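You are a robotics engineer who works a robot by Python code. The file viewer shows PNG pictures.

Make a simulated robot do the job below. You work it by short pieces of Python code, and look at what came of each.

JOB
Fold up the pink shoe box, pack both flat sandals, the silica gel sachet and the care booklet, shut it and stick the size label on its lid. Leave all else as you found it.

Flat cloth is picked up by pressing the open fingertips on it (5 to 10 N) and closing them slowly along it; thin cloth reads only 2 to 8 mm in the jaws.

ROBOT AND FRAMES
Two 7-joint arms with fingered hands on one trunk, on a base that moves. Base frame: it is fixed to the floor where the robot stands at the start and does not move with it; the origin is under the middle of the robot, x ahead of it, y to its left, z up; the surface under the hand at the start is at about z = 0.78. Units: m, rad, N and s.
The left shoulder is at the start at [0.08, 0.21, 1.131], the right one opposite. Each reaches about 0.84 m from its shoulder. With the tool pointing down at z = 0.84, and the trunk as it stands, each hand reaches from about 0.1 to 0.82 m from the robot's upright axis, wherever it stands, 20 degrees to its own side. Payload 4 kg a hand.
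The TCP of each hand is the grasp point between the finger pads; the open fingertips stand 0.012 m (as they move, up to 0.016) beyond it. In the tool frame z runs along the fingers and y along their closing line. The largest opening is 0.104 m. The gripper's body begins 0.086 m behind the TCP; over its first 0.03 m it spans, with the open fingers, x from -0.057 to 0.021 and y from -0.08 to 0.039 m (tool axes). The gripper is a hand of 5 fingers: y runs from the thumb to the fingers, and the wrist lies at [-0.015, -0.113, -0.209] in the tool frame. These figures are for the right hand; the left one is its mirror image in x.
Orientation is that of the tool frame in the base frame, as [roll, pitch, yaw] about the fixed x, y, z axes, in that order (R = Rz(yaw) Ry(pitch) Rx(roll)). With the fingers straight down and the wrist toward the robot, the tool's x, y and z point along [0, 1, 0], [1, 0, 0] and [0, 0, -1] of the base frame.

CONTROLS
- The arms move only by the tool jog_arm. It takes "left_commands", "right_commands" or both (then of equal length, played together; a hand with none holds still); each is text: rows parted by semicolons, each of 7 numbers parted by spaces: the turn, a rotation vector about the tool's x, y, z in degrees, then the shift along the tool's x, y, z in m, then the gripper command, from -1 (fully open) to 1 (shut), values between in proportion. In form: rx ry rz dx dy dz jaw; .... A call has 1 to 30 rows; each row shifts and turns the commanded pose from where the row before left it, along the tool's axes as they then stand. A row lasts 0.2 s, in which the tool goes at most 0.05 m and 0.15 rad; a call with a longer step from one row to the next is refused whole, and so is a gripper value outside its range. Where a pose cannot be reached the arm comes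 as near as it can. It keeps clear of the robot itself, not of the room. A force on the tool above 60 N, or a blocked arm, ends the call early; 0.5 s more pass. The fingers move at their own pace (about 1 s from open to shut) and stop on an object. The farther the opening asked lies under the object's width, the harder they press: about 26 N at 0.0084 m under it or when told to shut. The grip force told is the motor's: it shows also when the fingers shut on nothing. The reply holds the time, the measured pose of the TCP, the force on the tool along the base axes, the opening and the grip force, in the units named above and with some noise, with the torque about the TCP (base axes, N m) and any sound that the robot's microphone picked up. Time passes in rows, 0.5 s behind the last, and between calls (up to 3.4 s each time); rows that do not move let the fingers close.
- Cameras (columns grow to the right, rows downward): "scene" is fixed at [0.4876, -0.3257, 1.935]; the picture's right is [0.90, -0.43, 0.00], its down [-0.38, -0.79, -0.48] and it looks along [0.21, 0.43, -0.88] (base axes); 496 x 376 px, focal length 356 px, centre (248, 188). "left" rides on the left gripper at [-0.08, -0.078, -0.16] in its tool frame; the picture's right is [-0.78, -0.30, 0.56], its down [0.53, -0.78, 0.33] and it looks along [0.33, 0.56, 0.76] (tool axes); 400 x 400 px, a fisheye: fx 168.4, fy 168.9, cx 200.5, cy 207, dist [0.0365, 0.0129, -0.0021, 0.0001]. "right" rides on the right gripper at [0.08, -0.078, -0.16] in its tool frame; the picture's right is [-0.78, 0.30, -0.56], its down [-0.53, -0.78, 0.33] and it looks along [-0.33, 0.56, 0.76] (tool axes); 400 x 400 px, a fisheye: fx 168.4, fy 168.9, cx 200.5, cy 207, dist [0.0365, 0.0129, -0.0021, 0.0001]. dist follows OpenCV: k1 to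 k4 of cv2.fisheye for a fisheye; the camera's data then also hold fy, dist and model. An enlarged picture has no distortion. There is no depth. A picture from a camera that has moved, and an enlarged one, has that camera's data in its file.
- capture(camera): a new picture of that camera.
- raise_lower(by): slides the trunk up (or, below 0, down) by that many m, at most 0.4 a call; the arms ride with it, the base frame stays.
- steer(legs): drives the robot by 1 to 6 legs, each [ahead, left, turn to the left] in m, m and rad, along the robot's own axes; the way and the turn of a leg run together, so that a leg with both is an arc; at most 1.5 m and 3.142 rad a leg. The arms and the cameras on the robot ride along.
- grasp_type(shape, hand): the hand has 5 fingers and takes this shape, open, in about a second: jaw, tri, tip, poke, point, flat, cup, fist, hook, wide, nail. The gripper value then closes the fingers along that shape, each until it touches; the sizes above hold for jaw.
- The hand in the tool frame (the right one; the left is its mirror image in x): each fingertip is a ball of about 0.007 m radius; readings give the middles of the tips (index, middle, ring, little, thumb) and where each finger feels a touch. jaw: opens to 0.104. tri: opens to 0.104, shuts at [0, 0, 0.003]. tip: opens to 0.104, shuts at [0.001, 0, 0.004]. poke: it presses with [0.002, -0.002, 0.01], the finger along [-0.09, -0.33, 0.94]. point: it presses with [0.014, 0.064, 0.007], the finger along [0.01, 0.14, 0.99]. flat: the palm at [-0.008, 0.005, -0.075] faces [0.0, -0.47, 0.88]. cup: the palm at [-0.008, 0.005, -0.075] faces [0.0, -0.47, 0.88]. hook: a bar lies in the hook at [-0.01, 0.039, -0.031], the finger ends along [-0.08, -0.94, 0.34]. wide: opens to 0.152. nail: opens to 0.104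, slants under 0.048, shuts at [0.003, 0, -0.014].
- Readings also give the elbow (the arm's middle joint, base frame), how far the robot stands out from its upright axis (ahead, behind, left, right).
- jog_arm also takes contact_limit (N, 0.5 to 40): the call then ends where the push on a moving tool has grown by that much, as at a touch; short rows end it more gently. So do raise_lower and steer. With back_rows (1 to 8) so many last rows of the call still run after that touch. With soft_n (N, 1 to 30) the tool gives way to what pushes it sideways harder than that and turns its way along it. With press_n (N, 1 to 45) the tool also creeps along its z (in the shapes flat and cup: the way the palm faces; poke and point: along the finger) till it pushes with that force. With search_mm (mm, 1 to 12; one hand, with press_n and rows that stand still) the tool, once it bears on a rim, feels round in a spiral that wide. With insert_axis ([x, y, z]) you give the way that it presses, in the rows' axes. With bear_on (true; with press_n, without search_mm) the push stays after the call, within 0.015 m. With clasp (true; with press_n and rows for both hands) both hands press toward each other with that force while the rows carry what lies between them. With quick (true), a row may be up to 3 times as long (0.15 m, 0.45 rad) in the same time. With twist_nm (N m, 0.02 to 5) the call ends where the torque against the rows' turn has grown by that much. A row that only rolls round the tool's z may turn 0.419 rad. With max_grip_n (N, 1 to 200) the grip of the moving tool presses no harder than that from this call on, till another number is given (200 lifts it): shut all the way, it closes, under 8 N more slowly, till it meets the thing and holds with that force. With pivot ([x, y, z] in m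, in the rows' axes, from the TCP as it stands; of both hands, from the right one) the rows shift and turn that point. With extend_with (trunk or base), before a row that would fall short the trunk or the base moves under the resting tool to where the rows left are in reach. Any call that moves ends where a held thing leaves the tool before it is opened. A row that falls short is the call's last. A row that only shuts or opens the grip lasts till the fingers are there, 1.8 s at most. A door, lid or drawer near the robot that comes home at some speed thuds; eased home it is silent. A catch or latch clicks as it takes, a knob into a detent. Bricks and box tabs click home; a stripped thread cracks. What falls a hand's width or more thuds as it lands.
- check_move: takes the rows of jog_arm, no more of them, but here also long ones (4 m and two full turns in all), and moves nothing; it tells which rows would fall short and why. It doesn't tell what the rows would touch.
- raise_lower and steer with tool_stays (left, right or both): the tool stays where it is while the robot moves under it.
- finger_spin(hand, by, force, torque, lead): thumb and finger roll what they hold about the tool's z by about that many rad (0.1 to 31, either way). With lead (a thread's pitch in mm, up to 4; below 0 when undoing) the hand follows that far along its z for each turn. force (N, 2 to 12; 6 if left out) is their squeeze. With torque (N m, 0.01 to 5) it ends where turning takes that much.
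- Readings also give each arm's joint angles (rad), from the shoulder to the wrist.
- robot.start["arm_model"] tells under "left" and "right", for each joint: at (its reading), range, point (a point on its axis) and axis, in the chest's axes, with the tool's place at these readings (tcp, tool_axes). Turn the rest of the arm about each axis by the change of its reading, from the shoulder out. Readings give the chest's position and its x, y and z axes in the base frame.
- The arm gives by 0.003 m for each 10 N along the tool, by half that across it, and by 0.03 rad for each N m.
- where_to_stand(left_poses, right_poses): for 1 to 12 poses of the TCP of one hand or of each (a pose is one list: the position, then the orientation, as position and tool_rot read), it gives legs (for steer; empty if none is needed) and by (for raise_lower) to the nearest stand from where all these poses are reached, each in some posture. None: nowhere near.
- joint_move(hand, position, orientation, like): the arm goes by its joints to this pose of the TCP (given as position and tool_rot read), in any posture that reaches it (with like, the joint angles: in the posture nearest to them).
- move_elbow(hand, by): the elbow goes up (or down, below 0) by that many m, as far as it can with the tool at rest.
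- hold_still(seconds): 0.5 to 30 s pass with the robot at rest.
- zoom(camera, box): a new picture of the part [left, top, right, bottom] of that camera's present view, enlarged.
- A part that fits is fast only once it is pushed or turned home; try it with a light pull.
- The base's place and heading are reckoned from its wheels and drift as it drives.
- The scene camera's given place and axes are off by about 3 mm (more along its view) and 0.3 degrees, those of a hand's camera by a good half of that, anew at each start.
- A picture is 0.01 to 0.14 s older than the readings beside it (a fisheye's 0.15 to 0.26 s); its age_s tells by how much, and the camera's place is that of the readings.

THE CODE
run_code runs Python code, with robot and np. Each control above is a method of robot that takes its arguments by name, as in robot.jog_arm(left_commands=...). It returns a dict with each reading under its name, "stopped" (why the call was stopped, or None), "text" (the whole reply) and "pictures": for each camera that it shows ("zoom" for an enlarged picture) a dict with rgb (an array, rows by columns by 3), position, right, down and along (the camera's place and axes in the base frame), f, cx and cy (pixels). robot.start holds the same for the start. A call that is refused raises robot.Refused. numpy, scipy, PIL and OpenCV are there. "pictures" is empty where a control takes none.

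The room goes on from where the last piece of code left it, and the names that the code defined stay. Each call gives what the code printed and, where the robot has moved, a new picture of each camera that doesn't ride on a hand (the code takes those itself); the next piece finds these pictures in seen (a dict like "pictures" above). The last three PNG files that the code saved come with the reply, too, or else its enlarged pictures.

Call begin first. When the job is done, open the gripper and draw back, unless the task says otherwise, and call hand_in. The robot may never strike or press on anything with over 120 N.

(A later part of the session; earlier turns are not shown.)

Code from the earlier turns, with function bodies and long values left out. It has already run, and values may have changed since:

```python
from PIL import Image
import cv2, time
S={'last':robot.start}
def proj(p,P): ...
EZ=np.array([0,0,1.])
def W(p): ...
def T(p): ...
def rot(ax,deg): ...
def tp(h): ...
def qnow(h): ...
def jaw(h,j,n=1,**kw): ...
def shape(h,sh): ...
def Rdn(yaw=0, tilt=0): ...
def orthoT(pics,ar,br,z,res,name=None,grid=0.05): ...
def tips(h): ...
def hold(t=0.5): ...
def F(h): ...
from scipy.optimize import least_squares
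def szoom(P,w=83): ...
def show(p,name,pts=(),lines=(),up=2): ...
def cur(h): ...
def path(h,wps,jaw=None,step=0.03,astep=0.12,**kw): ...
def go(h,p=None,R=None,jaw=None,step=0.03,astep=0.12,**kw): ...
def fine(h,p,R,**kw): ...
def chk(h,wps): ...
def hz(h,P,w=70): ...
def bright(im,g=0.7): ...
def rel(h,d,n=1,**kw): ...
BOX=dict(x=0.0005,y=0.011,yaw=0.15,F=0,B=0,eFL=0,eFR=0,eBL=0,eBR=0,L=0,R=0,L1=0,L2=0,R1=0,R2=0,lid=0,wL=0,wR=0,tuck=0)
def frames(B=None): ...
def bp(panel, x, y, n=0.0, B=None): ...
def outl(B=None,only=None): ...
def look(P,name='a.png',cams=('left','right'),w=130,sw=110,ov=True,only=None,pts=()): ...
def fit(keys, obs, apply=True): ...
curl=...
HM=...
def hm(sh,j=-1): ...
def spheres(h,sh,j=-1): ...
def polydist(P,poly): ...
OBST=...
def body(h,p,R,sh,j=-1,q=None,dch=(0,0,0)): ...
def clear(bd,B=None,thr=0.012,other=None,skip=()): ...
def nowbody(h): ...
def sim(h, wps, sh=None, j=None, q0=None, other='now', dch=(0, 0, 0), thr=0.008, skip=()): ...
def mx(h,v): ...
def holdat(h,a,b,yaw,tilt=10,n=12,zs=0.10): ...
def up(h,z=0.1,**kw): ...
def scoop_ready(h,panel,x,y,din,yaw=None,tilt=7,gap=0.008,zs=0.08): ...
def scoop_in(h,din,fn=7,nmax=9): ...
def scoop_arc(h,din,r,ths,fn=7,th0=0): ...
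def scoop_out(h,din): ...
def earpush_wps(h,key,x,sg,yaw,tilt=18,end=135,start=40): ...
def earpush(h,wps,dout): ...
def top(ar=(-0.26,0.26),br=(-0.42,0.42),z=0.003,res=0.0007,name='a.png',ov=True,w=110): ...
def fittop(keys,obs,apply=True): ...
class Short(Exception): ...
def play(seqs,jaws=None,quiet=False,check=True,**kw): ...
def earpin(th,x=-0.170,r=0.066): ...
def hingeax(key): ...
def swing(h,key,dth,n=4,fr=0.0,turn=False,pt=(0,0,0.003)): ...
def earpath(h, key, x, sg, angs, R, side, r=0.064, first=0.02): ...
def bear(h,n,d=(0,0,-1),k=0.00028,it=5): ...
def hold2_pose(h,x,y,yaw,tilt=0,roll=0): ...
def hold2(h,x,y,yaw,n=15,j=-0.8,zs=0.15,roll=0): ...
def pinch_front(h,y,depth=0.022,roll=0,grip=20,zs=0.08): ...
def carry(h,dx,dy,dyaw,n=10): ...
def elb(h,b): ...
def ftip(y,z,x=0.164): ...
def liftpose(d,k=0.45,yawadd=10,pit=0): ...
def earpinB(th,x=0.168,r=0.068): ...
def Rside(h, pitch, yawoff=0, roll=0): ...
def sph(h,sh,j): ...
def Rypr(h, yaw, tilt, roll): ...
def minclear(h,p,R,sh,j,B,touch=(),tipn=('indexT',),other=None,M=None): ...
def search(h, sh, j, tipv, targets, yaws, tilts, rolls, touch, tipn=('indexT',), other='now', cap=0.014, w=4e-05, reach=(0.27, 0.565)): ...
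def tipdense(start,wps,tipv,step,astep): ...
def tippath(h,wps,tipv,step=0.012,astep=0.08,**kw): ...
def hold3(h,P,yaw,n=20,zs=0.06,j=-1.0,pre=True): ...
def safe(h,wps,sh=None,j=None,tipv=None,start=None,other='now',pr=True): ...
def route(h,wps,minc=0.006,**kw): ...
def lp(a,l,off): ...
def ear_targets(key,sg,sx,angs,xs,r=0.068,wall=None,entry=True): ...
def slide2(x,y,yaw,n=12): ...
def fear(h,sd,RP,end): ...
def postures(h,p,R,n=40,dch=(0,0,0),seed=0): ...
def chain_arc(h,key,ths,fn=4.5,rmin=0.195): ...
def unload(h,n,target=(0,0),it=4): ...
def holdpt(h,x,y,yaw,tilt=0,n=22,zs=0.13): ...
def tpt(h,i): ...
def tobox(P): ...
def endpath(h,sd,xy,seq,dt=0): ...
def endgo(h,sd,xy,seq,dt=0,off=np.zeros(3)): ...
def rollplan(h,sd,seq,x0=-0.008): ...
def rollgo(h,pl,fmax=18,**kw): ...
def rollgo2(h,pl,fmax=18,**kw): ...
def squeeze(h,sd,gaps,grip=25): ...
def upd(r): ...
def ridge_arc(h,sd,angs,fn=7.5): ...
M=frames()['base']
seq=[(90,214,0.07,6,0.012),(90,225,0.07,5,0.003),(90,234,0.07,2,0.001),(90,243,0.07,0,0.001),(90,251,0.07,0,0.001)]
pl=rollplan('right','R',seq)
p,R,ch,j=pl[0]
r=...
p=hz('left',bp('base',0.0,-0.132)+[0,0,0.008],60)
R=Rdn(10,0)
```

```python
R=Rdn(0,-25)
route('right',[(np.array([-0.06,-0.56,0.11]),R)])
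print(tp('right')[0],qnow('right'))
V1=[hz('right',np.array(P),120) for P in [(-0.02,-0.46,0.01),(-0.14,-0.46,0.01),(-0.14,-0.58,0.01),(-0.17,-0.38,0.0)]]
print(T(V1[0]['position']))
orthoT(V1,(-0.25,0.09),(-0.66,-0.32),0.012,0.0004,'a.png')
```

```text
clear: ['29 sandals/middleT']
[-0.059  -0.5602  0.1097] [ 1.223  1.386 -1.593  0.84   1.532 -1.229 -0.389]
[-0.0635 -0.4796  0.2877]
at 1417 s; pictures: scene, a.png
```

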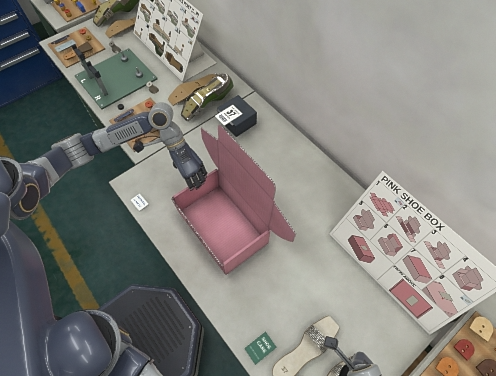

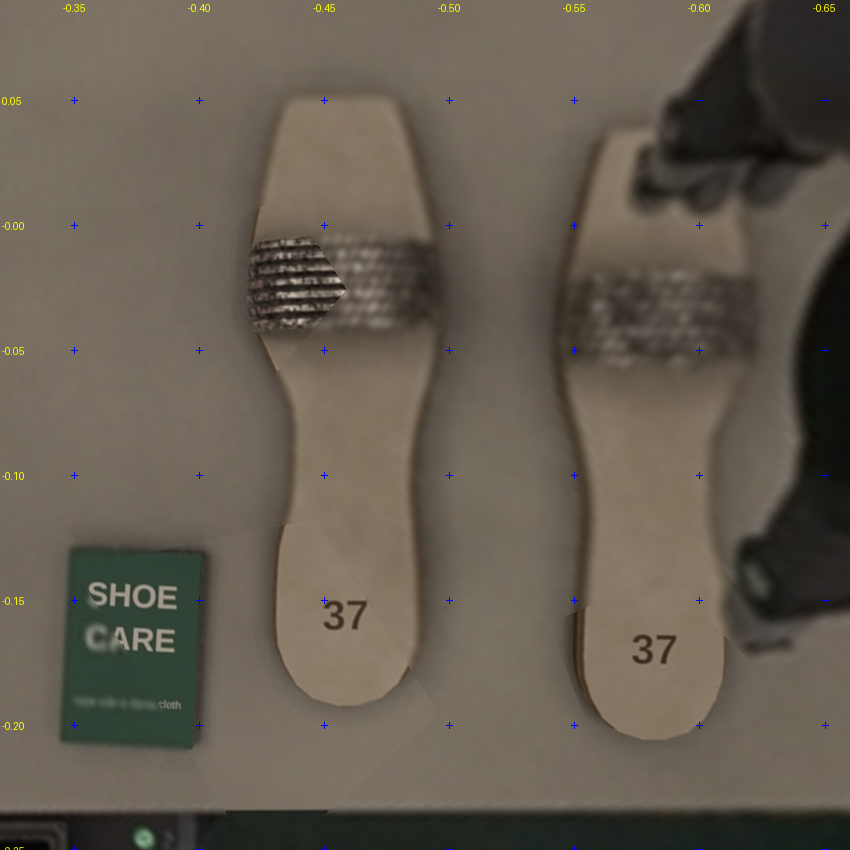

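```python
R=Rdn(-10,45)
wp=[(np.array([-0.06,-0.50,0.16]),Rdn(0,0)),(np.array([-0.06,-0.47,0.12]),Rypr('right',0,25,0))]
Rv=Rypr('right',-20,35,-35)
pv=np.array([-0.03,-0.34,0.07])
print('cam',pv+Rv@np.array([0.08,-0.078,-0.16]),'look',Rv@np.array([-0.33,0.56,0.76]))
q=sim('right',[wp[0],(pv+[0,-0.03,0.08],Rv),(pv,Rv)],thr=0.03)
```

```text
cam [-0.0821 -0.1536  0.095 ] look [ 0.423  -0.9055 -0.0337]
[-0.06 -0.5   0.16]  q [ 1.6  1.2 -1.5  1.5  1.3 -1.  -0.2]  []
[-0.03 -0.37  0.15]  q [ 1.3  0.5 -1.8  1.8 -0.8 -1.4  0.9]  []
[-0.03 -0.34  0.07]  q [ 1.3  0.4 -1.9  1.6 -1.  -1.3  1.1]  ['F/cam 17', 'eFR/cam -11', 'R/cam -15', 'R1/cam -7', 'R2/cam -8', 'table/thumbT 27']
at 1417 s; pictures: none, as the robot has not moved
```

```python
route('right',[(np.array([-0.06,-0.52,0.2]),Rdn(0,-10))])
p=hz('left',np.array([-0.07,-0.47,0.01]),66)
arch=lambda a,h: [(a,-0.457+0.037*np.cos(t),0.012+h*np.sin(t)) for t in np.linspace(0,np.pi,12)]
L=[arch(-0.043,0.03),arch(-0.011,0.03),[(0.051,-0.435,0),(0.051,-0.435,0.012),(0.051,-0.479,0.012)],[(-0.16,-0.43,0),(-0.16,-0.43,0.012)],[(-0.095,-0.437,0),(-0.095,-0.437,0.012)]]
im=bright(show(p,None,(),L),0.8); im2=bright(show(p,None),0.8)
Image.fromarray(np.hstack([np.array(im),np.array(im2)])).save('a.png')
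```

```text
clear: ['41 sandals/middleT']
at 1422 s; pictures: scene, a.png
```

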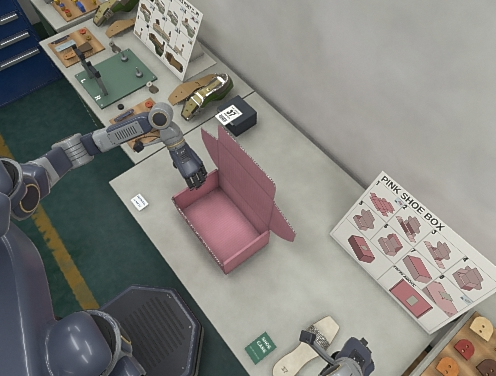

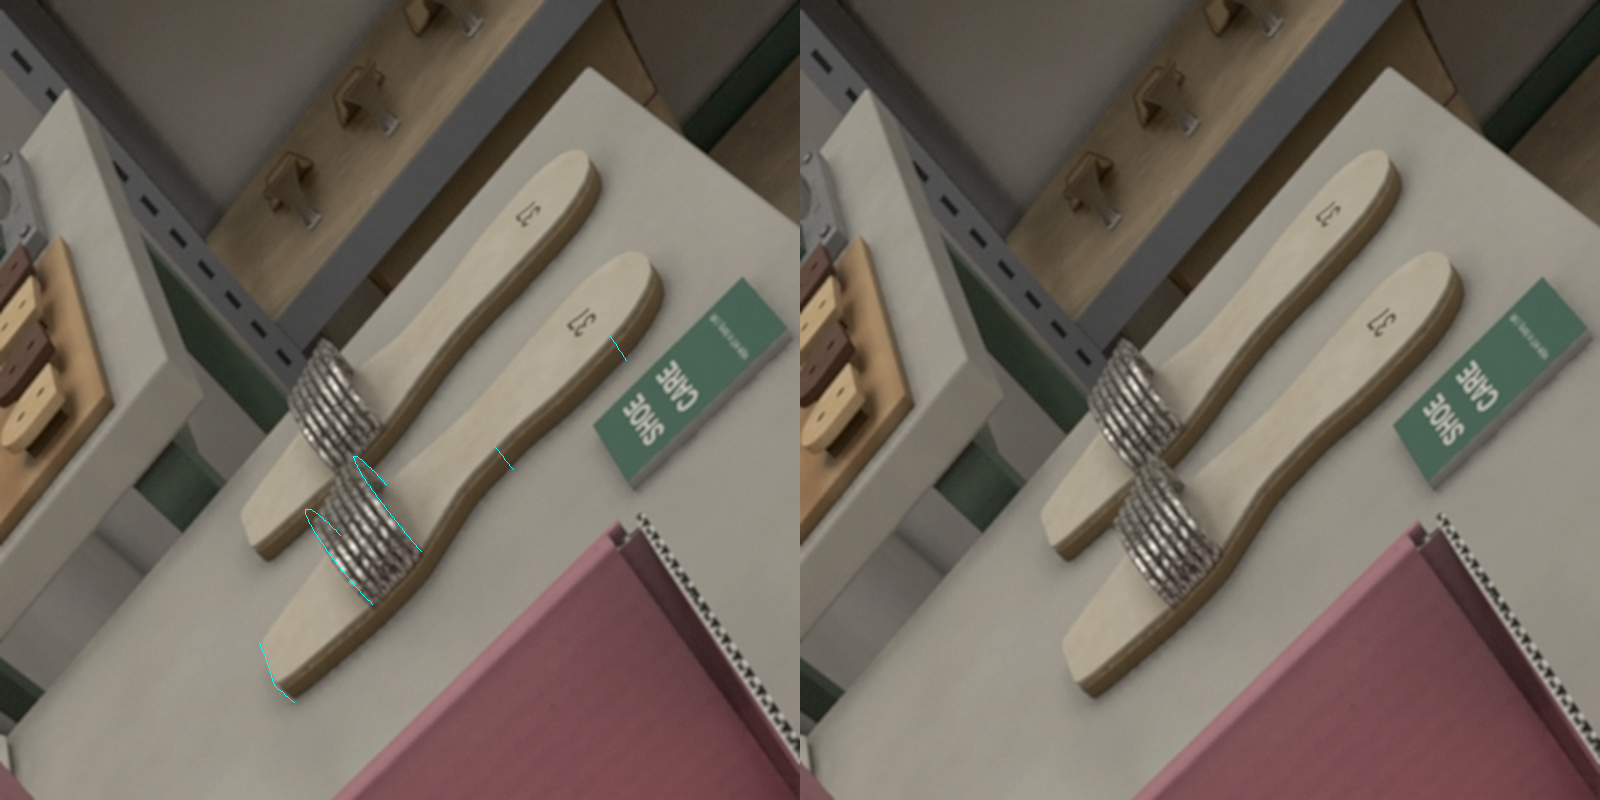

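```python
look(bp('base',0,0)+[0,0,0.05],name='a.png',cams=('scene',),sw=160)
print(HM.keys() if isinstance(HM,dict) else type(HM))
```

```text
dict_keys(['jaw-1', 'jaw1', 'flat', 'poke', 'point', 'nail-1', 'nail0.1', 'nail1'])
at 1424 s; pictures: a.png
```

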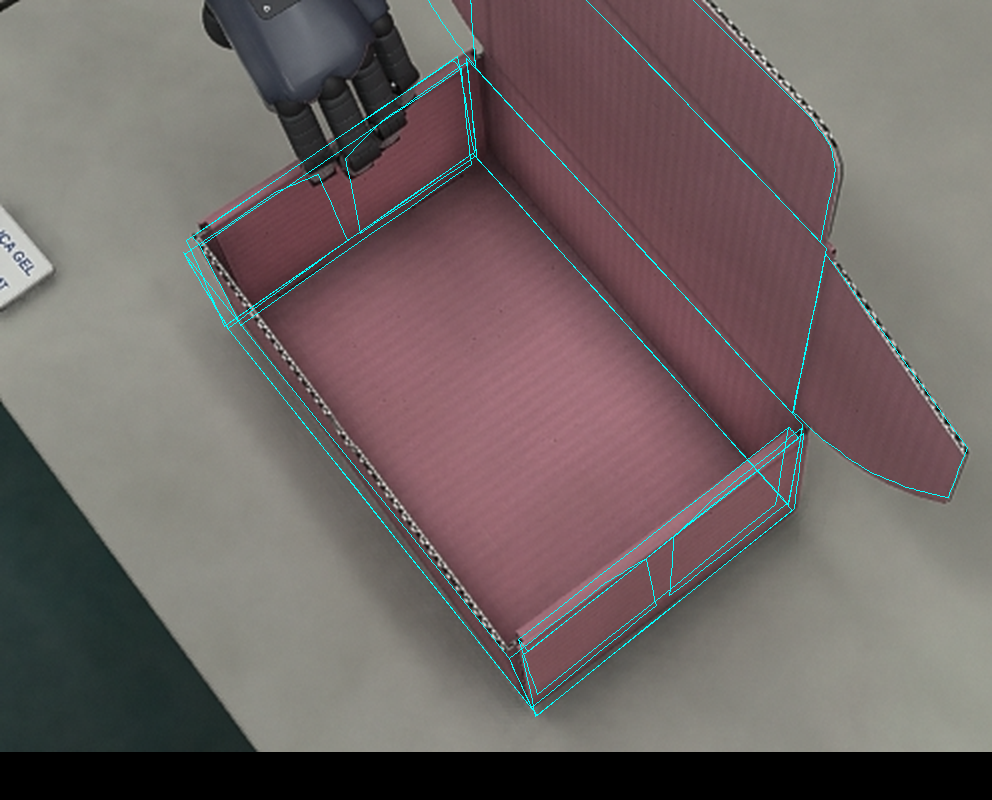

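```python
fit(['x','y','yaw','F','B'],[('scene','F',-0.197,0.143,196,236),('scene','F',-0.197,-0.143,509,652),('scene','wR',0.332,-0.235,969,450),('scene','L',-0.0905,0.256,203,224),('scene','R',-0.0905,-0.256,521,642),('scene','R',-0.0905,-0.147,535,711),('scene','R',0.0905,-0.147,793,510),('scene','R',0.0905,-0.256,807,430),('scene','base',0.088,0.138,486,155)])
M=frames()['base']; ex=M[:3,0]; ey=M[:3,1]
look(bp('base',0,0)+[0,0,0.05],name='a.png',cams=('scene','left'),sw=160,w=200)
for x,roll in [(0.046,-12),(0.046,-18),(0.046,-24),(-0.036,0),(-0.036,8)]:
    R=Rypr('right',90+BOX['yaw'],0,roll); P=bp('base',x,0.0435)+EZ*0.031
    print(x,roll,end=' '); sim('right',[(P,R)],'jaw',0.0,other=None,thr=0.03,skip=('base','table'))
```

```text
{'x': np.float64(-0.0253), 'y': np.float64(0.0127), 'yaw': np.float64(-1.1873), 'F': np.float64(86.8159), 'B': np.float64(87.8692)} resid [-2.  1. -1. -4. -1. -1. -5.  1. -0.  5. -1. -3.  5. -3.  0.  2.  6.  2.]
0.046 -12 [0.022 0.055 0.032]  q [ 0.2  1.  -1.3  1.   1.3 -0.9 -1. ]  ['B/littleT -2', 'lid/littleP 7']
0.046 -18 [0.022 0.055 0.032]  q [ 0.3  0.9 -1.4  1.1  1.2 -0.8 -1. ]  ['B/littleT 1', 'lid/littleP 14']
0.046 -24 [0.022 0.055 0.032]  q [ 0.3  0.9 -1.4  1.2  1.1 -0.7 -0.9]  ['F/cam 20', 'B/littleT 4', 'lid/littleP 20']
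-0.036 0 [-0.06   0.057  0.032]  q [ 0.3  0.9 -1.4  1.2  1.4 -1.  -0.8]  []
-0.036 8 [-0.06   0.057  0.032]  q [ 0.2  0.9 -1.3  1.1  1.5 -1.1 -0.9]  []
at 1427 s; pictures: a.png
```

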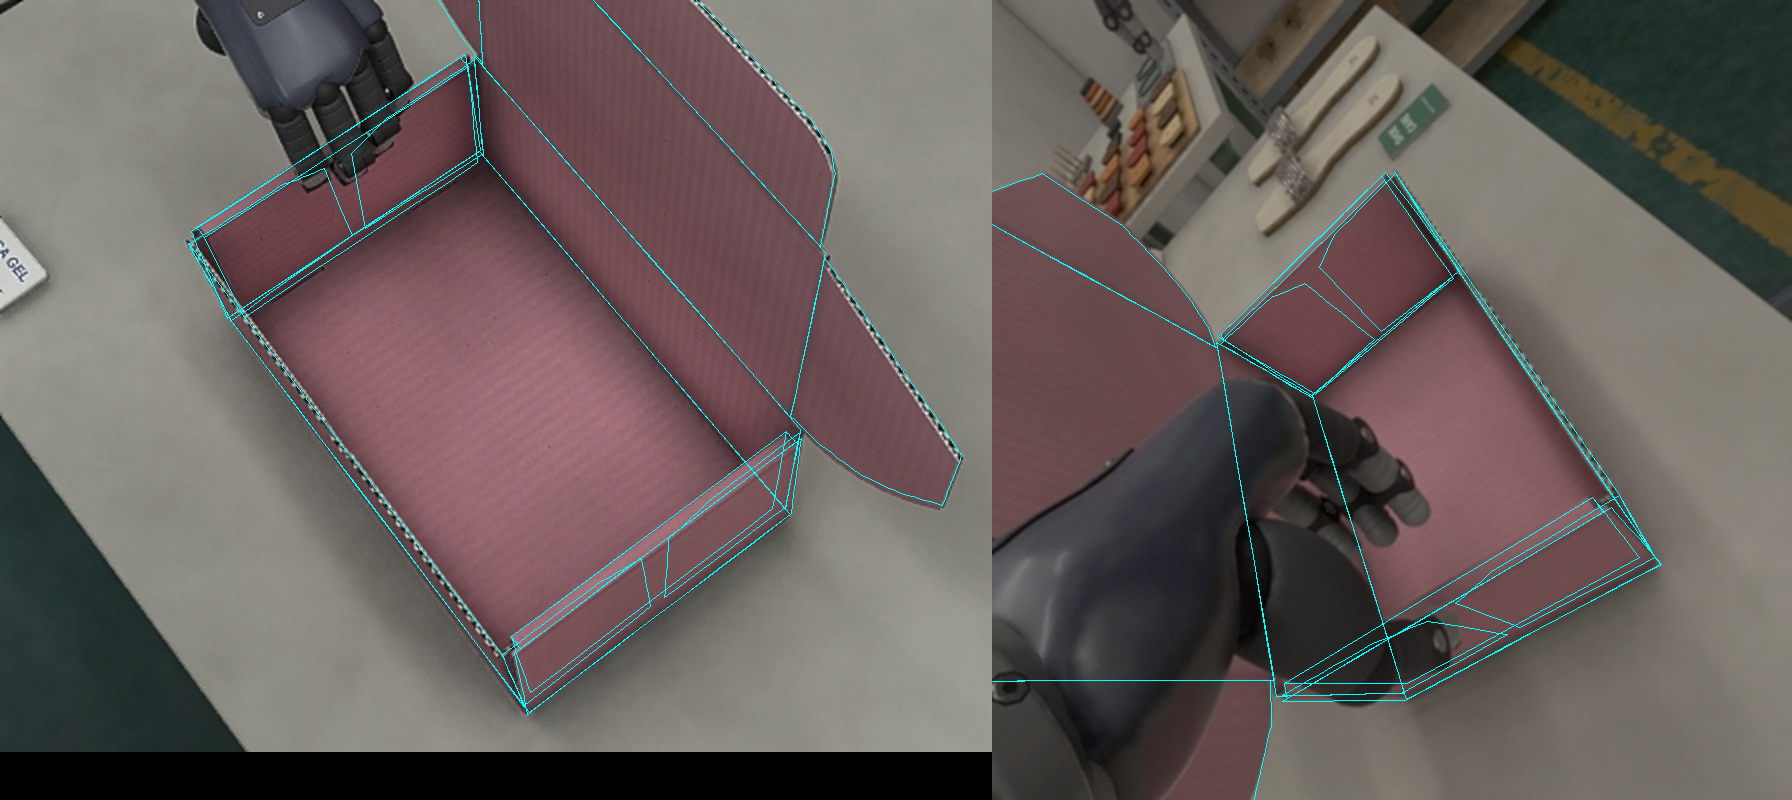

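```python
route('left',[(np.array([-0.09,0.30,0.2]),Rdn(-80,0))])
shape('right','tri'); r=jaw('right',-0.25,2); print(r['right_fingertips'],r['right_finger_gap'])
HM['tri-1']=HM['jaw-1']; HM['tri1']=HM['jaw1']
```

```text
clear: ['29 L1/indexT']
  !! left off by [0.0022 0.0035 0.0033] 0.006 F [-0.7 -0.4 -0.5]
[[0.0092, 0.0396, 0.0046], [-0.0091, 0.0401, 0.0035], [-0.0256, -0.0065, -0.0562], [-0.0365, -0.0078, -0.062], [0.0002, -0.0383, 0.0027]] 0.0643
at 1434 s; pictures: scene
```

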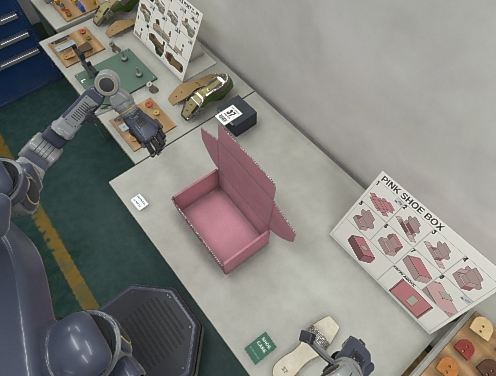

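```python
_hm=hm
def hm(sh,j=-1):
    if sh=='tri':
        a=_hm('jaw',j).copy(); a[2:4]=np.array(curl)[1:3]; a[0,:,0]+=0.002; a[1,:,0]+=0.001; return a
    return _hm(sh,j)
OBST.pop('sandals',None)
RS1=Rypr('right',0.35,0,-18); G1=np.array([-0.027,-0.4565,0.031])
route('right',[(G1+EZ*0.08,RS1)]); fine('right',G1+EZ*0.03,RS1,step=0.015)
r=go('right',G1,RS1,step=0.006,contact_limit=4); print(tp('right')[0],F('right').round(1),S['last'].get('right_touch'),tips('right')[[0,1,4]])
look(G1,name='a.png',cams=('right','left'),w=90,ov=False)
```

```text
clear: ['98 table/indexT']
[-0.0251 -0.4561  0.0308] [0.7 0.4 0.3] None [[ 0.0144 -0.4486  0.0236]
 [ 0.015  -0.4656  0.0304]
 [-0.0656 -0.4568  0.0277]]
at 1440 s; pictures: scene, a.png
```

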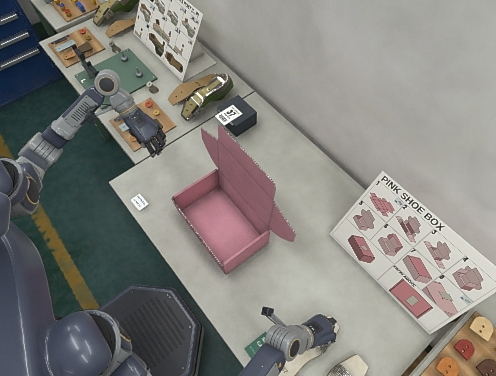

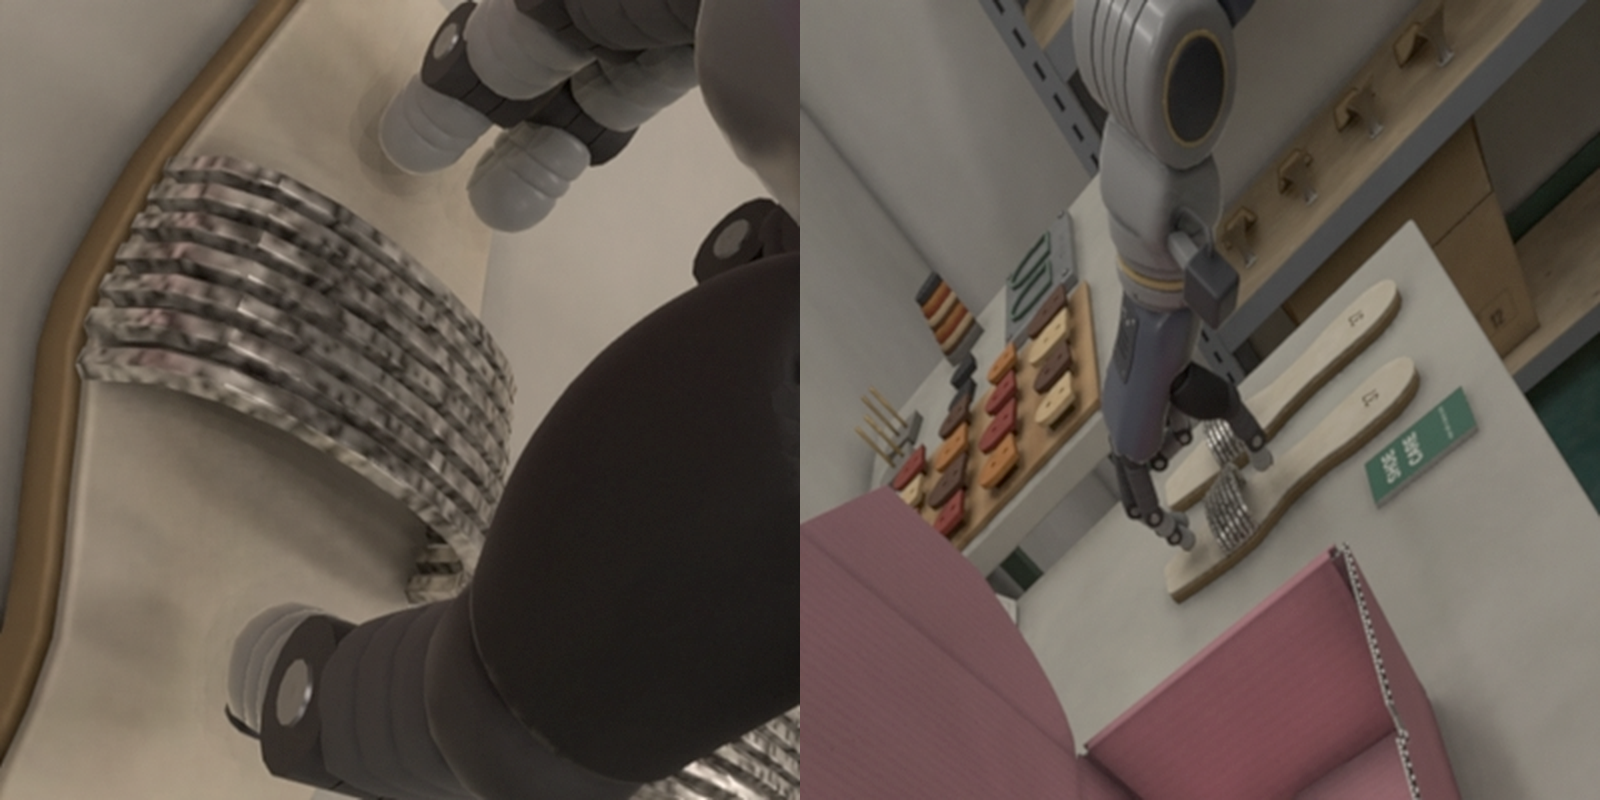

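```python
r=jaw('right',1,3,max_grip_n=12); print(r['right_finger_gap'],r['right_grasp_force'],r.get('right_touch'),F('right').round(1))
rel('right',EZ*0.025,4); hold(0.5); r=S['last']; print(r['right_finger_gap'],r.get('right_touch'),F('right').round(1),tp('right')[0])
look(G1+[-0.04,0,0],name='a.png',cams=('right','left'),w=130,ov=False)
```

```text
0.0264 12.2 [[0.0078, 0.0142, -0.0023], [-0.0086, 0.0144, 0.0048], None, None, [0.0002, -0.019, -0.0063]] [0.4 0.3 0.5]
0.0256 [[0.0093, 0.0136, -0.0026], [-0.0086, 0.0138, 0.0036], None, None, [-0.0015, -0.0194, -0.0078]] [-0.  -0.1 -1.2] [-0.0242 -0.4558  0.0561]
at 1445 s; pictures: scene, a.png
```

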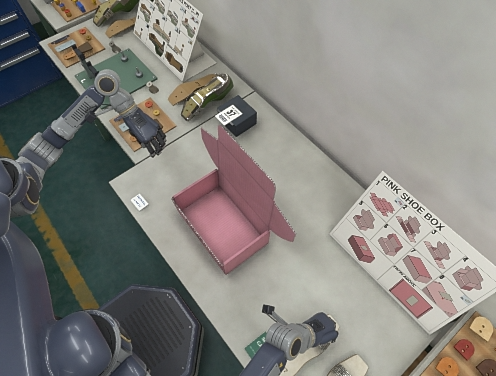

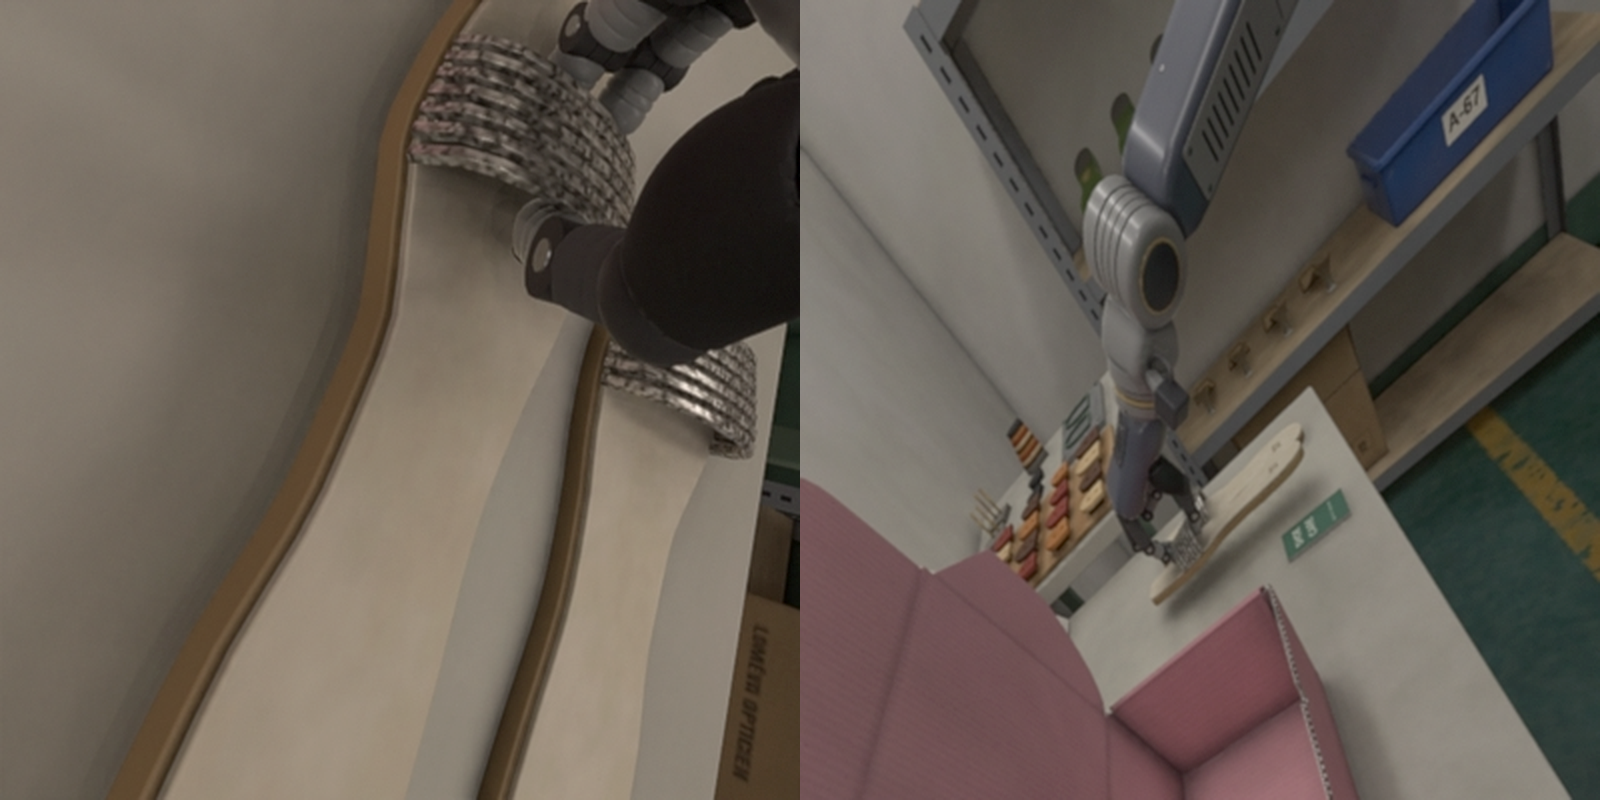

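```python
SO=np.array([(0.051,-0.435),(0.0,-0.4225),(-0.025,-0.420),(-0.045,-0.424),(-0.075,-0.4375),(-0.11,-0.437),(-0.14,-0.431),(-0.17,-0.432),(-0.186,-0.443),(-0.192,-0.4585),(-0.186,-0.474),(-0.17,-0.487),(-0.14,-0.488),(-0.10,-0.485),(-0.075,-0.487),(-0.045,-0.495),(-0.02,-0.496),(0.0,-0.493),(0.051,-0.479),(0.051,-0.435)])
SL=np.c_[(SO-[-0.0705,-0.4578])@np.array([[np.cos(0.006),-np.sin(0.006)],[np.sin(0.006),np.cos(0.006)]]),np.full(len(SO),0.0125)]  # local: x to toe
def Tp(p,R): M=np.eye(4);M[:3,:3]=R;M[:3,3]=p;return M
INH=np.linalg.inv(Tp(np.array([-0.0251,-0.4561,0.0308]),RS1))@Tp([-0.0705,-0.4578,0],rot(EZ,0.35))
def sandal(Mh=None):
    Ms=(Tp(*tp('right')) if Mh is None else Mh)@INH; return SL@Ms[:3,:3].T+Ms[:3,3]
def handfor(x,y,z,yaw=90,pitch=0):
    Ms=Tp(bp('base',x,y)*[1,1,0]+[0,0,z],rot(EZ,yaw+BOX['yaw'])@rot((0,1,0),pitch)); Mh=Ms@np.linalg.inv(INH); return Mh[:3,3],Mh[:3,:3]
p,R=tp('right'); P1,R1_=handfor(0.0,0.0,0.15)
wps=[(p*[1,1,0]+[0,0,0.19],R),(np.array([-0.06,-0.3,0.19]),rot(EZ,45)@R),(np.array([-0.05,-0.12,0.19]),R1_),(P1,R1_)]
route('right',wps,step=0.02,astep=0.07)
r=S['last']; print(r['right_finger_gap'],r.get('right_touch'),F('right').round(1),qnow('right'))
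def looks(P,name='a.png',cams=('scene','left'),w=170,sw=150,lines=(),pts=()):
    ims=[];ps={}
    for c in cams:
        p=szoom(P,sw) if c=='scene' else hz(c,P,w); ps[c]=p
        im=show(p,None,pts,lines); im=bright(im,0.8) if c!='scene' else im
        a=np.zeros((800,im.width,3),np.uint8); a[:im.height]=np.array(im); ims.append(a)
    Image.fromarray(np.hstack(ims)).save(name); S['pics']=ps
looks(sandal().mean(0),lines=[sandal()])
```

```text
clear: ['54 table/indexT', '110 wR/middleP', '64 R1/indexT', '67 R1/indexT']
0.0258 [[0.0097, 0.0142, -0.0029], [-0.0091, 0.0129, 0.0031], None, None, [-0.0013, -0.0201, -0.0094]] [-0.3 -1.4 -1.6] [ 0.412  1.461 -1.646  1.578  1.442 -0.787 -0.473]
at 1454 s; pictures: scene, a.png
```

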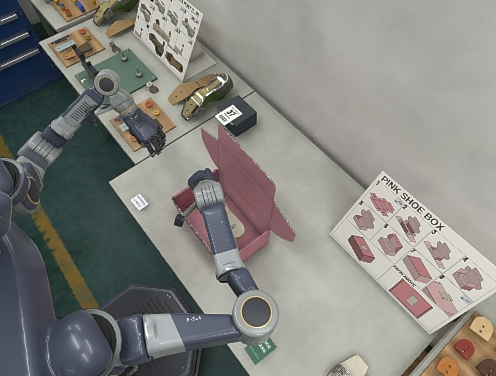

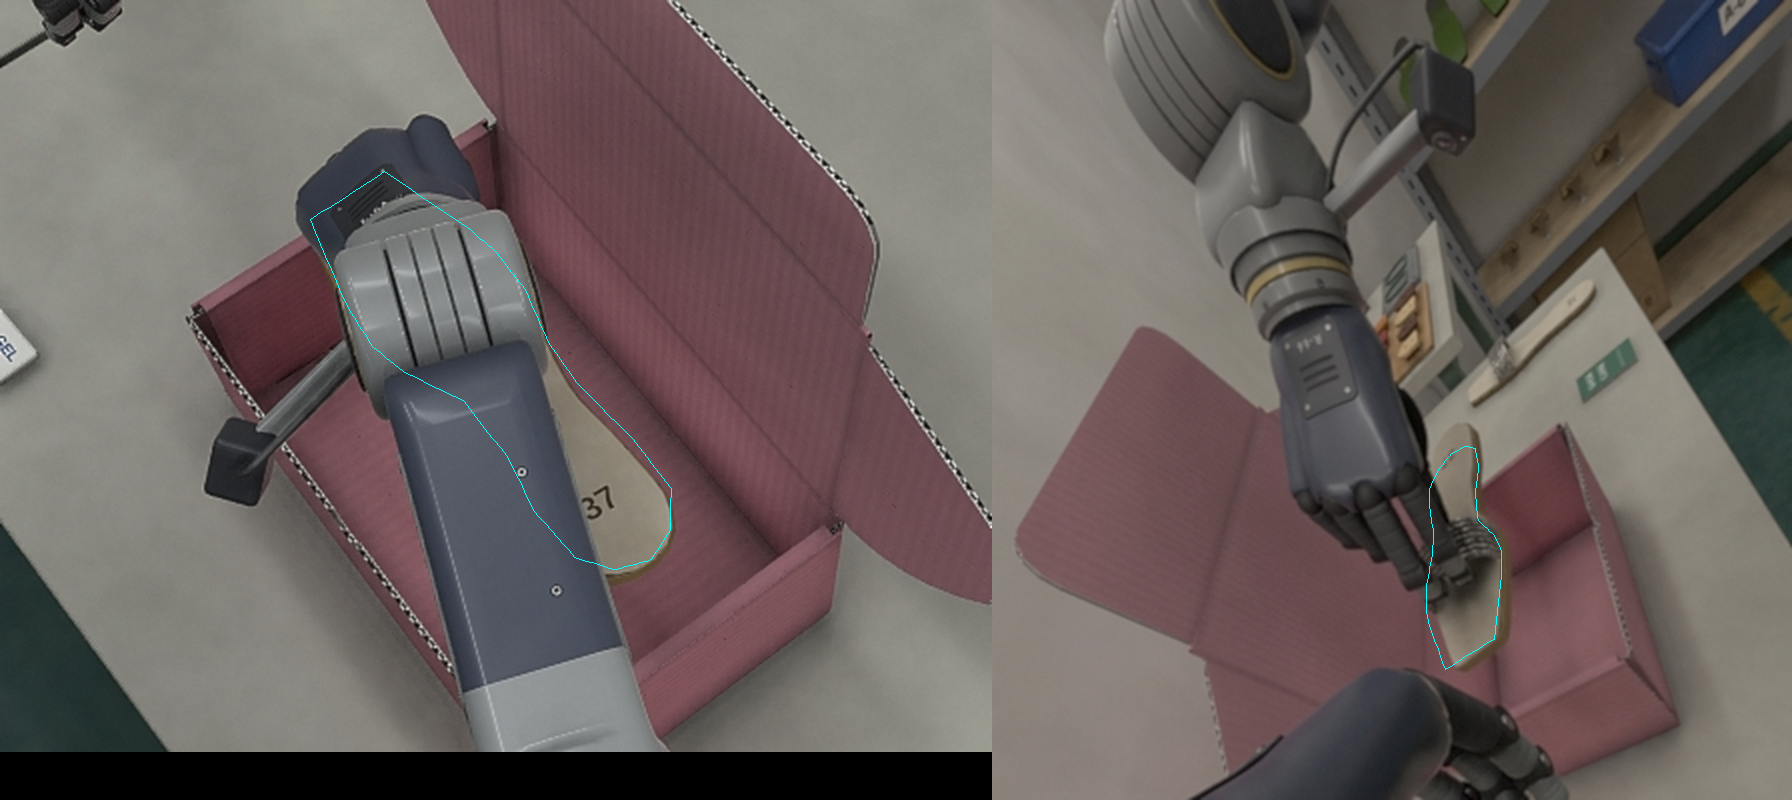

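```python
g=np.array([0.0435,0,0.035])
INH0=INH.copy()
def setpitch(pit,yaw=0,roll=0,d=(0,0,0)):
    global INH
    Q=rot(EZ,yaw)@rot((0,1,0),pit)@rot((1,0,0),roll); INH=INH0@Tp(g-Q@g+np.array(d),Q)
setpitch(5.5)
looks(sandal().mean(0),cams=('left','right'),w=200,lines=[sandal()]+outl(only=('base','F','B')))
```

```text
at 1454 s; pictures: a.png
```

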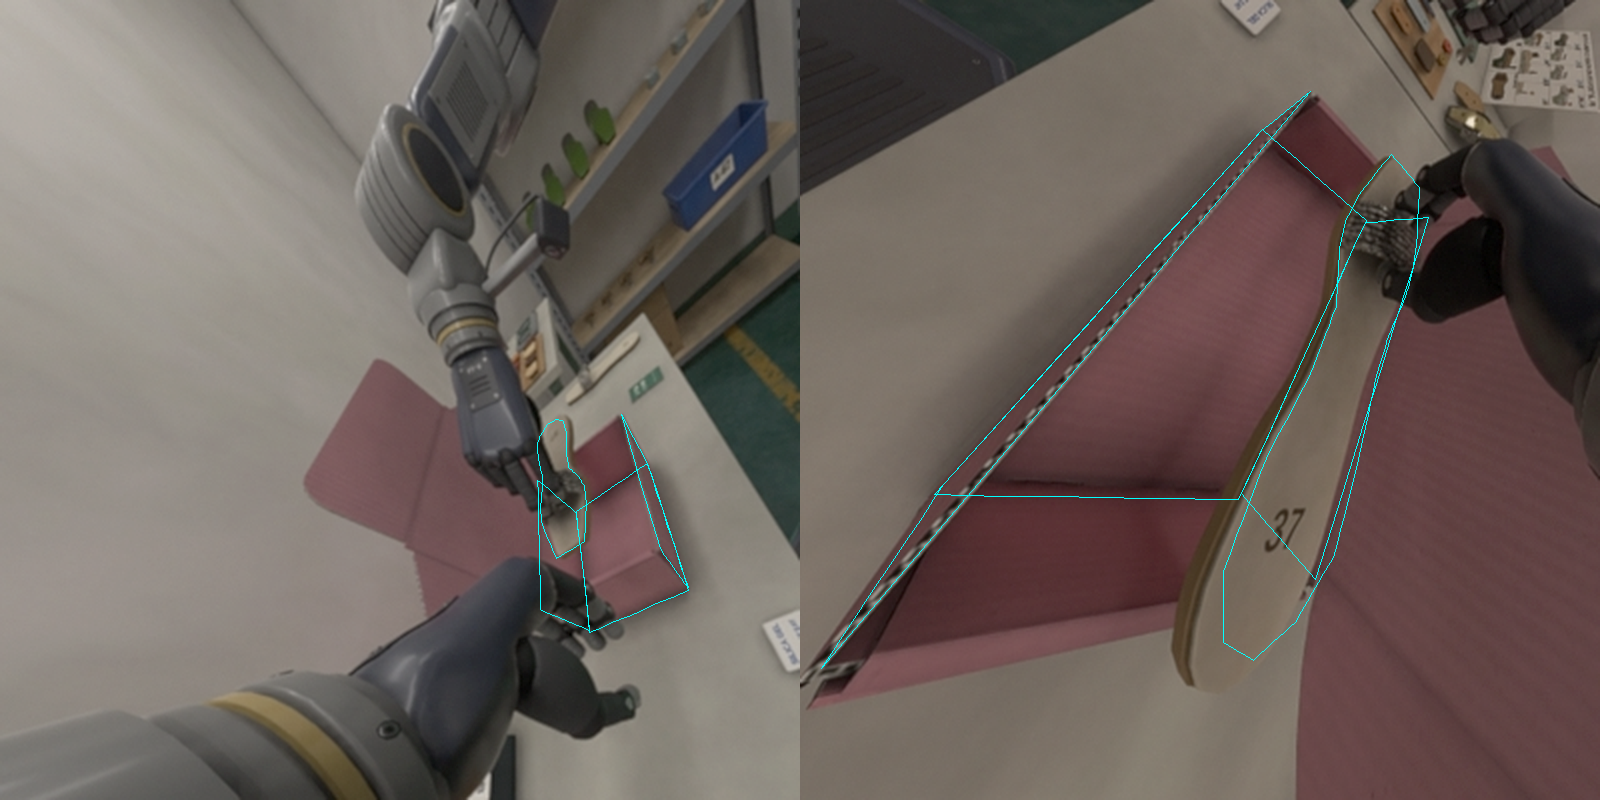

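```python
def polyd(pts,L):
    A=L[:-1];Bv=L[1:]-A; out=[]
    for p in pts:
        t=np.clip(((p-A)*Bv).sum(1)/((Bv**2).sum(1)+1e-9),0,1); out.append(np.linalg.norm(A+t[:,None]*Bv-p,axis=1).min())
    return np.array(out)
def fitsandal(obs):
    off={};o=0
    for c,p in S['pics'].items(): off[c]=o; o+=p['rgb'].shape[1]*2
    def f(v):
        setpitch(v[0],v[1],v[2],v[3:6]/1000); L=sandal(); L=np.concatenate([np.linspace(L[i],L[i+1],4) for i in range(len(L)-1)])
        return np.r_[np.concatenate([polyd(np.array(pts,float)-[off[c],0],proj(S['pics'][c],W(L))*2) for c,pts in obs.items()]),v[1]*0.3,v[2]*0.6,v[3:6]*1.2]
    sol=least_squares(f,np.array([5.,0,0,0,0,0])); f(sol.x); print(sol.x.round(1),sol.fun.round(0))
fitsandal({'right':[(1197,640),(1202,590),(1232,515),(1275,430),(1310,365),(1338,290),(1345,225),(1370,180),(1205,686),(1235,690),(1265,668),(1300,605),(1335,510),(1365,420),(1395,335)],'left':[(562,414),(558,558),(586,540),(571,430)]})
looks(sandal().mean(0),cams=('left','right'),w=200,lines=[sandal()])
```

```text
[ 7.3 -3.7  1.6 -2.3  0.2  1. ] [ 0.  1.  0.  1.  1.  3.  1.  3.  1.  1.  3.  4.  4.  3.  7.  3.  2.  4.  3. -1.  1. -3.  0.  1.]
at 1454 s; pictures: a.png
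```

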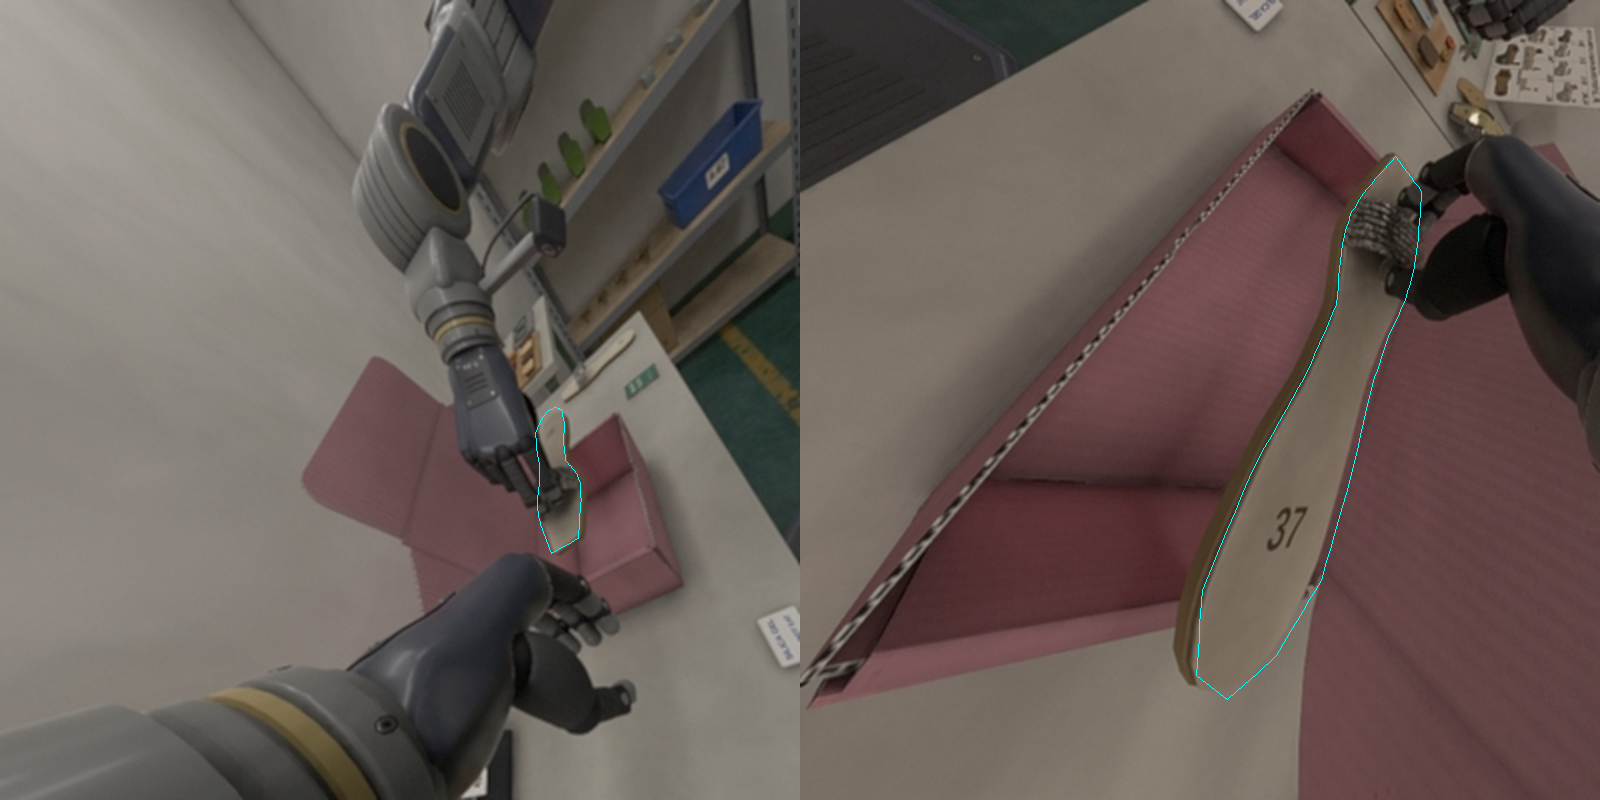

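```python
wps=[handfor(0.02,0,0.135),handfor(0.035,0,0.07),handfor(0.043,0,0.018)]
sim('right',wps+[handfor(0.044,0,0.003)],thr=0.02,skip=('base','table'))
route('right',wps[:1],step=0.015,astep=0.05); path('right',wps[1:],step=0.012,astep=0.05,contact_limit=5)
print(F('right').round(1),[tobox(q) for q in sandal()[[0,9,18]]])
looks(sandal().mean(0),cams=('scene','right'),w=220,sw=150,lines=[sandal()])
```

```text
[-0.006  0.061  0.165]  q [ 0.5  1.3 -1.6  1.5  1.5 -0.7 -0.8]  []
[0.009 0.06  0.1  ]  q [ 0.4  1.1 -1.5  1.3  1.4 -0.7 -1. ]  []
[0.017 0.06  0.048]  q [ 0.4  1.  -1.5  1.2  1.4 -0.7 -1.1]  []
[0.018 0.06  0.033]  q [ 0.4  0.9 -1.4  1.1  1.4 -0.7 -1.2]  ['F/cam 20', 'B/littleP 19']
clear: ['51 lid/littleP']
[ 0.9 -0.1 -1.1] [array([0.0192, 0.1238, 0.031 ]), array([ 0.0419, -0.1193,  0.0317]), array([0.0632, 0.1237, 0.0309])]
at 1461 s; pictures: scene, a.png
```

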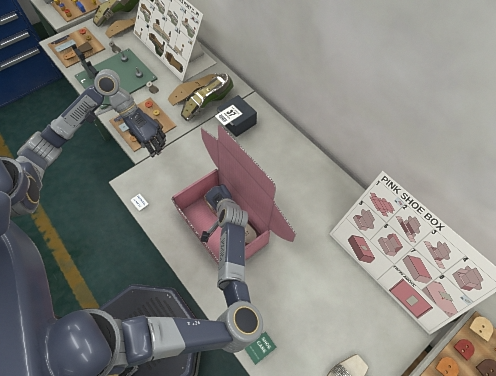

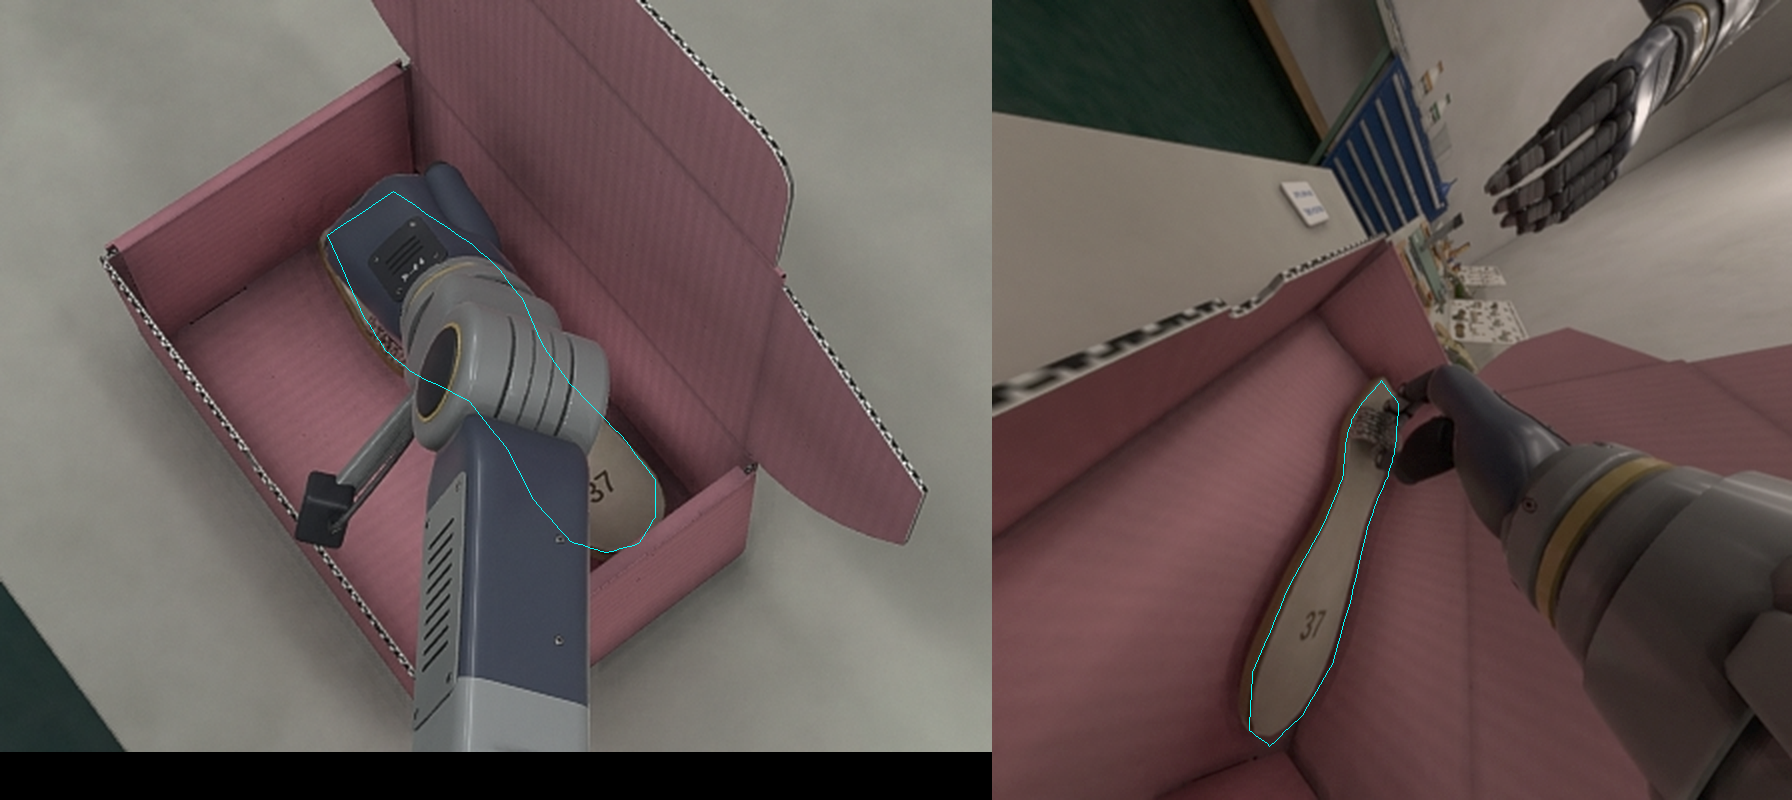

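```python
p,R=handfor(0.045,-0.001,0.0015); r=go('right',p,R,step=0.004,contact_limit=3); print(F('right').round(1),[tobox(q) for q in sandal()[[0,9,18]]])
S1=sandal()
r=jaw('right',-0.15,3); print(r.get('right_touch'))
p,R=tp('right'); route('right',[(p+EZ*0.03-ex*0.005,R),(p+EZ*0.16-ex*0.04,R)],step=0.02)
route('right',[(np.array([-0.06,-0.3,0.19]),Rdn(45,0))])
looks(bp('base',0,0)+EZ*0.04,cams=('scene','left'),w=150,sw=150,lines=[S1])
```

```text
[ 0.2 -0.4 -1. ] [array([0.0212, 0.1227, 0.0162]), array([ 0.0436, -0.1204,  0.0164]), array([0.0652, 0.1225, 0.0162])]
None
clear: ['21 B/littleP', '29 lid/littleP']
  !! right off by [-0.0046  0.0004  0.0045] 0.0 F [-0.4  0.   0.4]
clear: ['70 R/thumbT']
at 1470 s; pictures: scene, a.png
```

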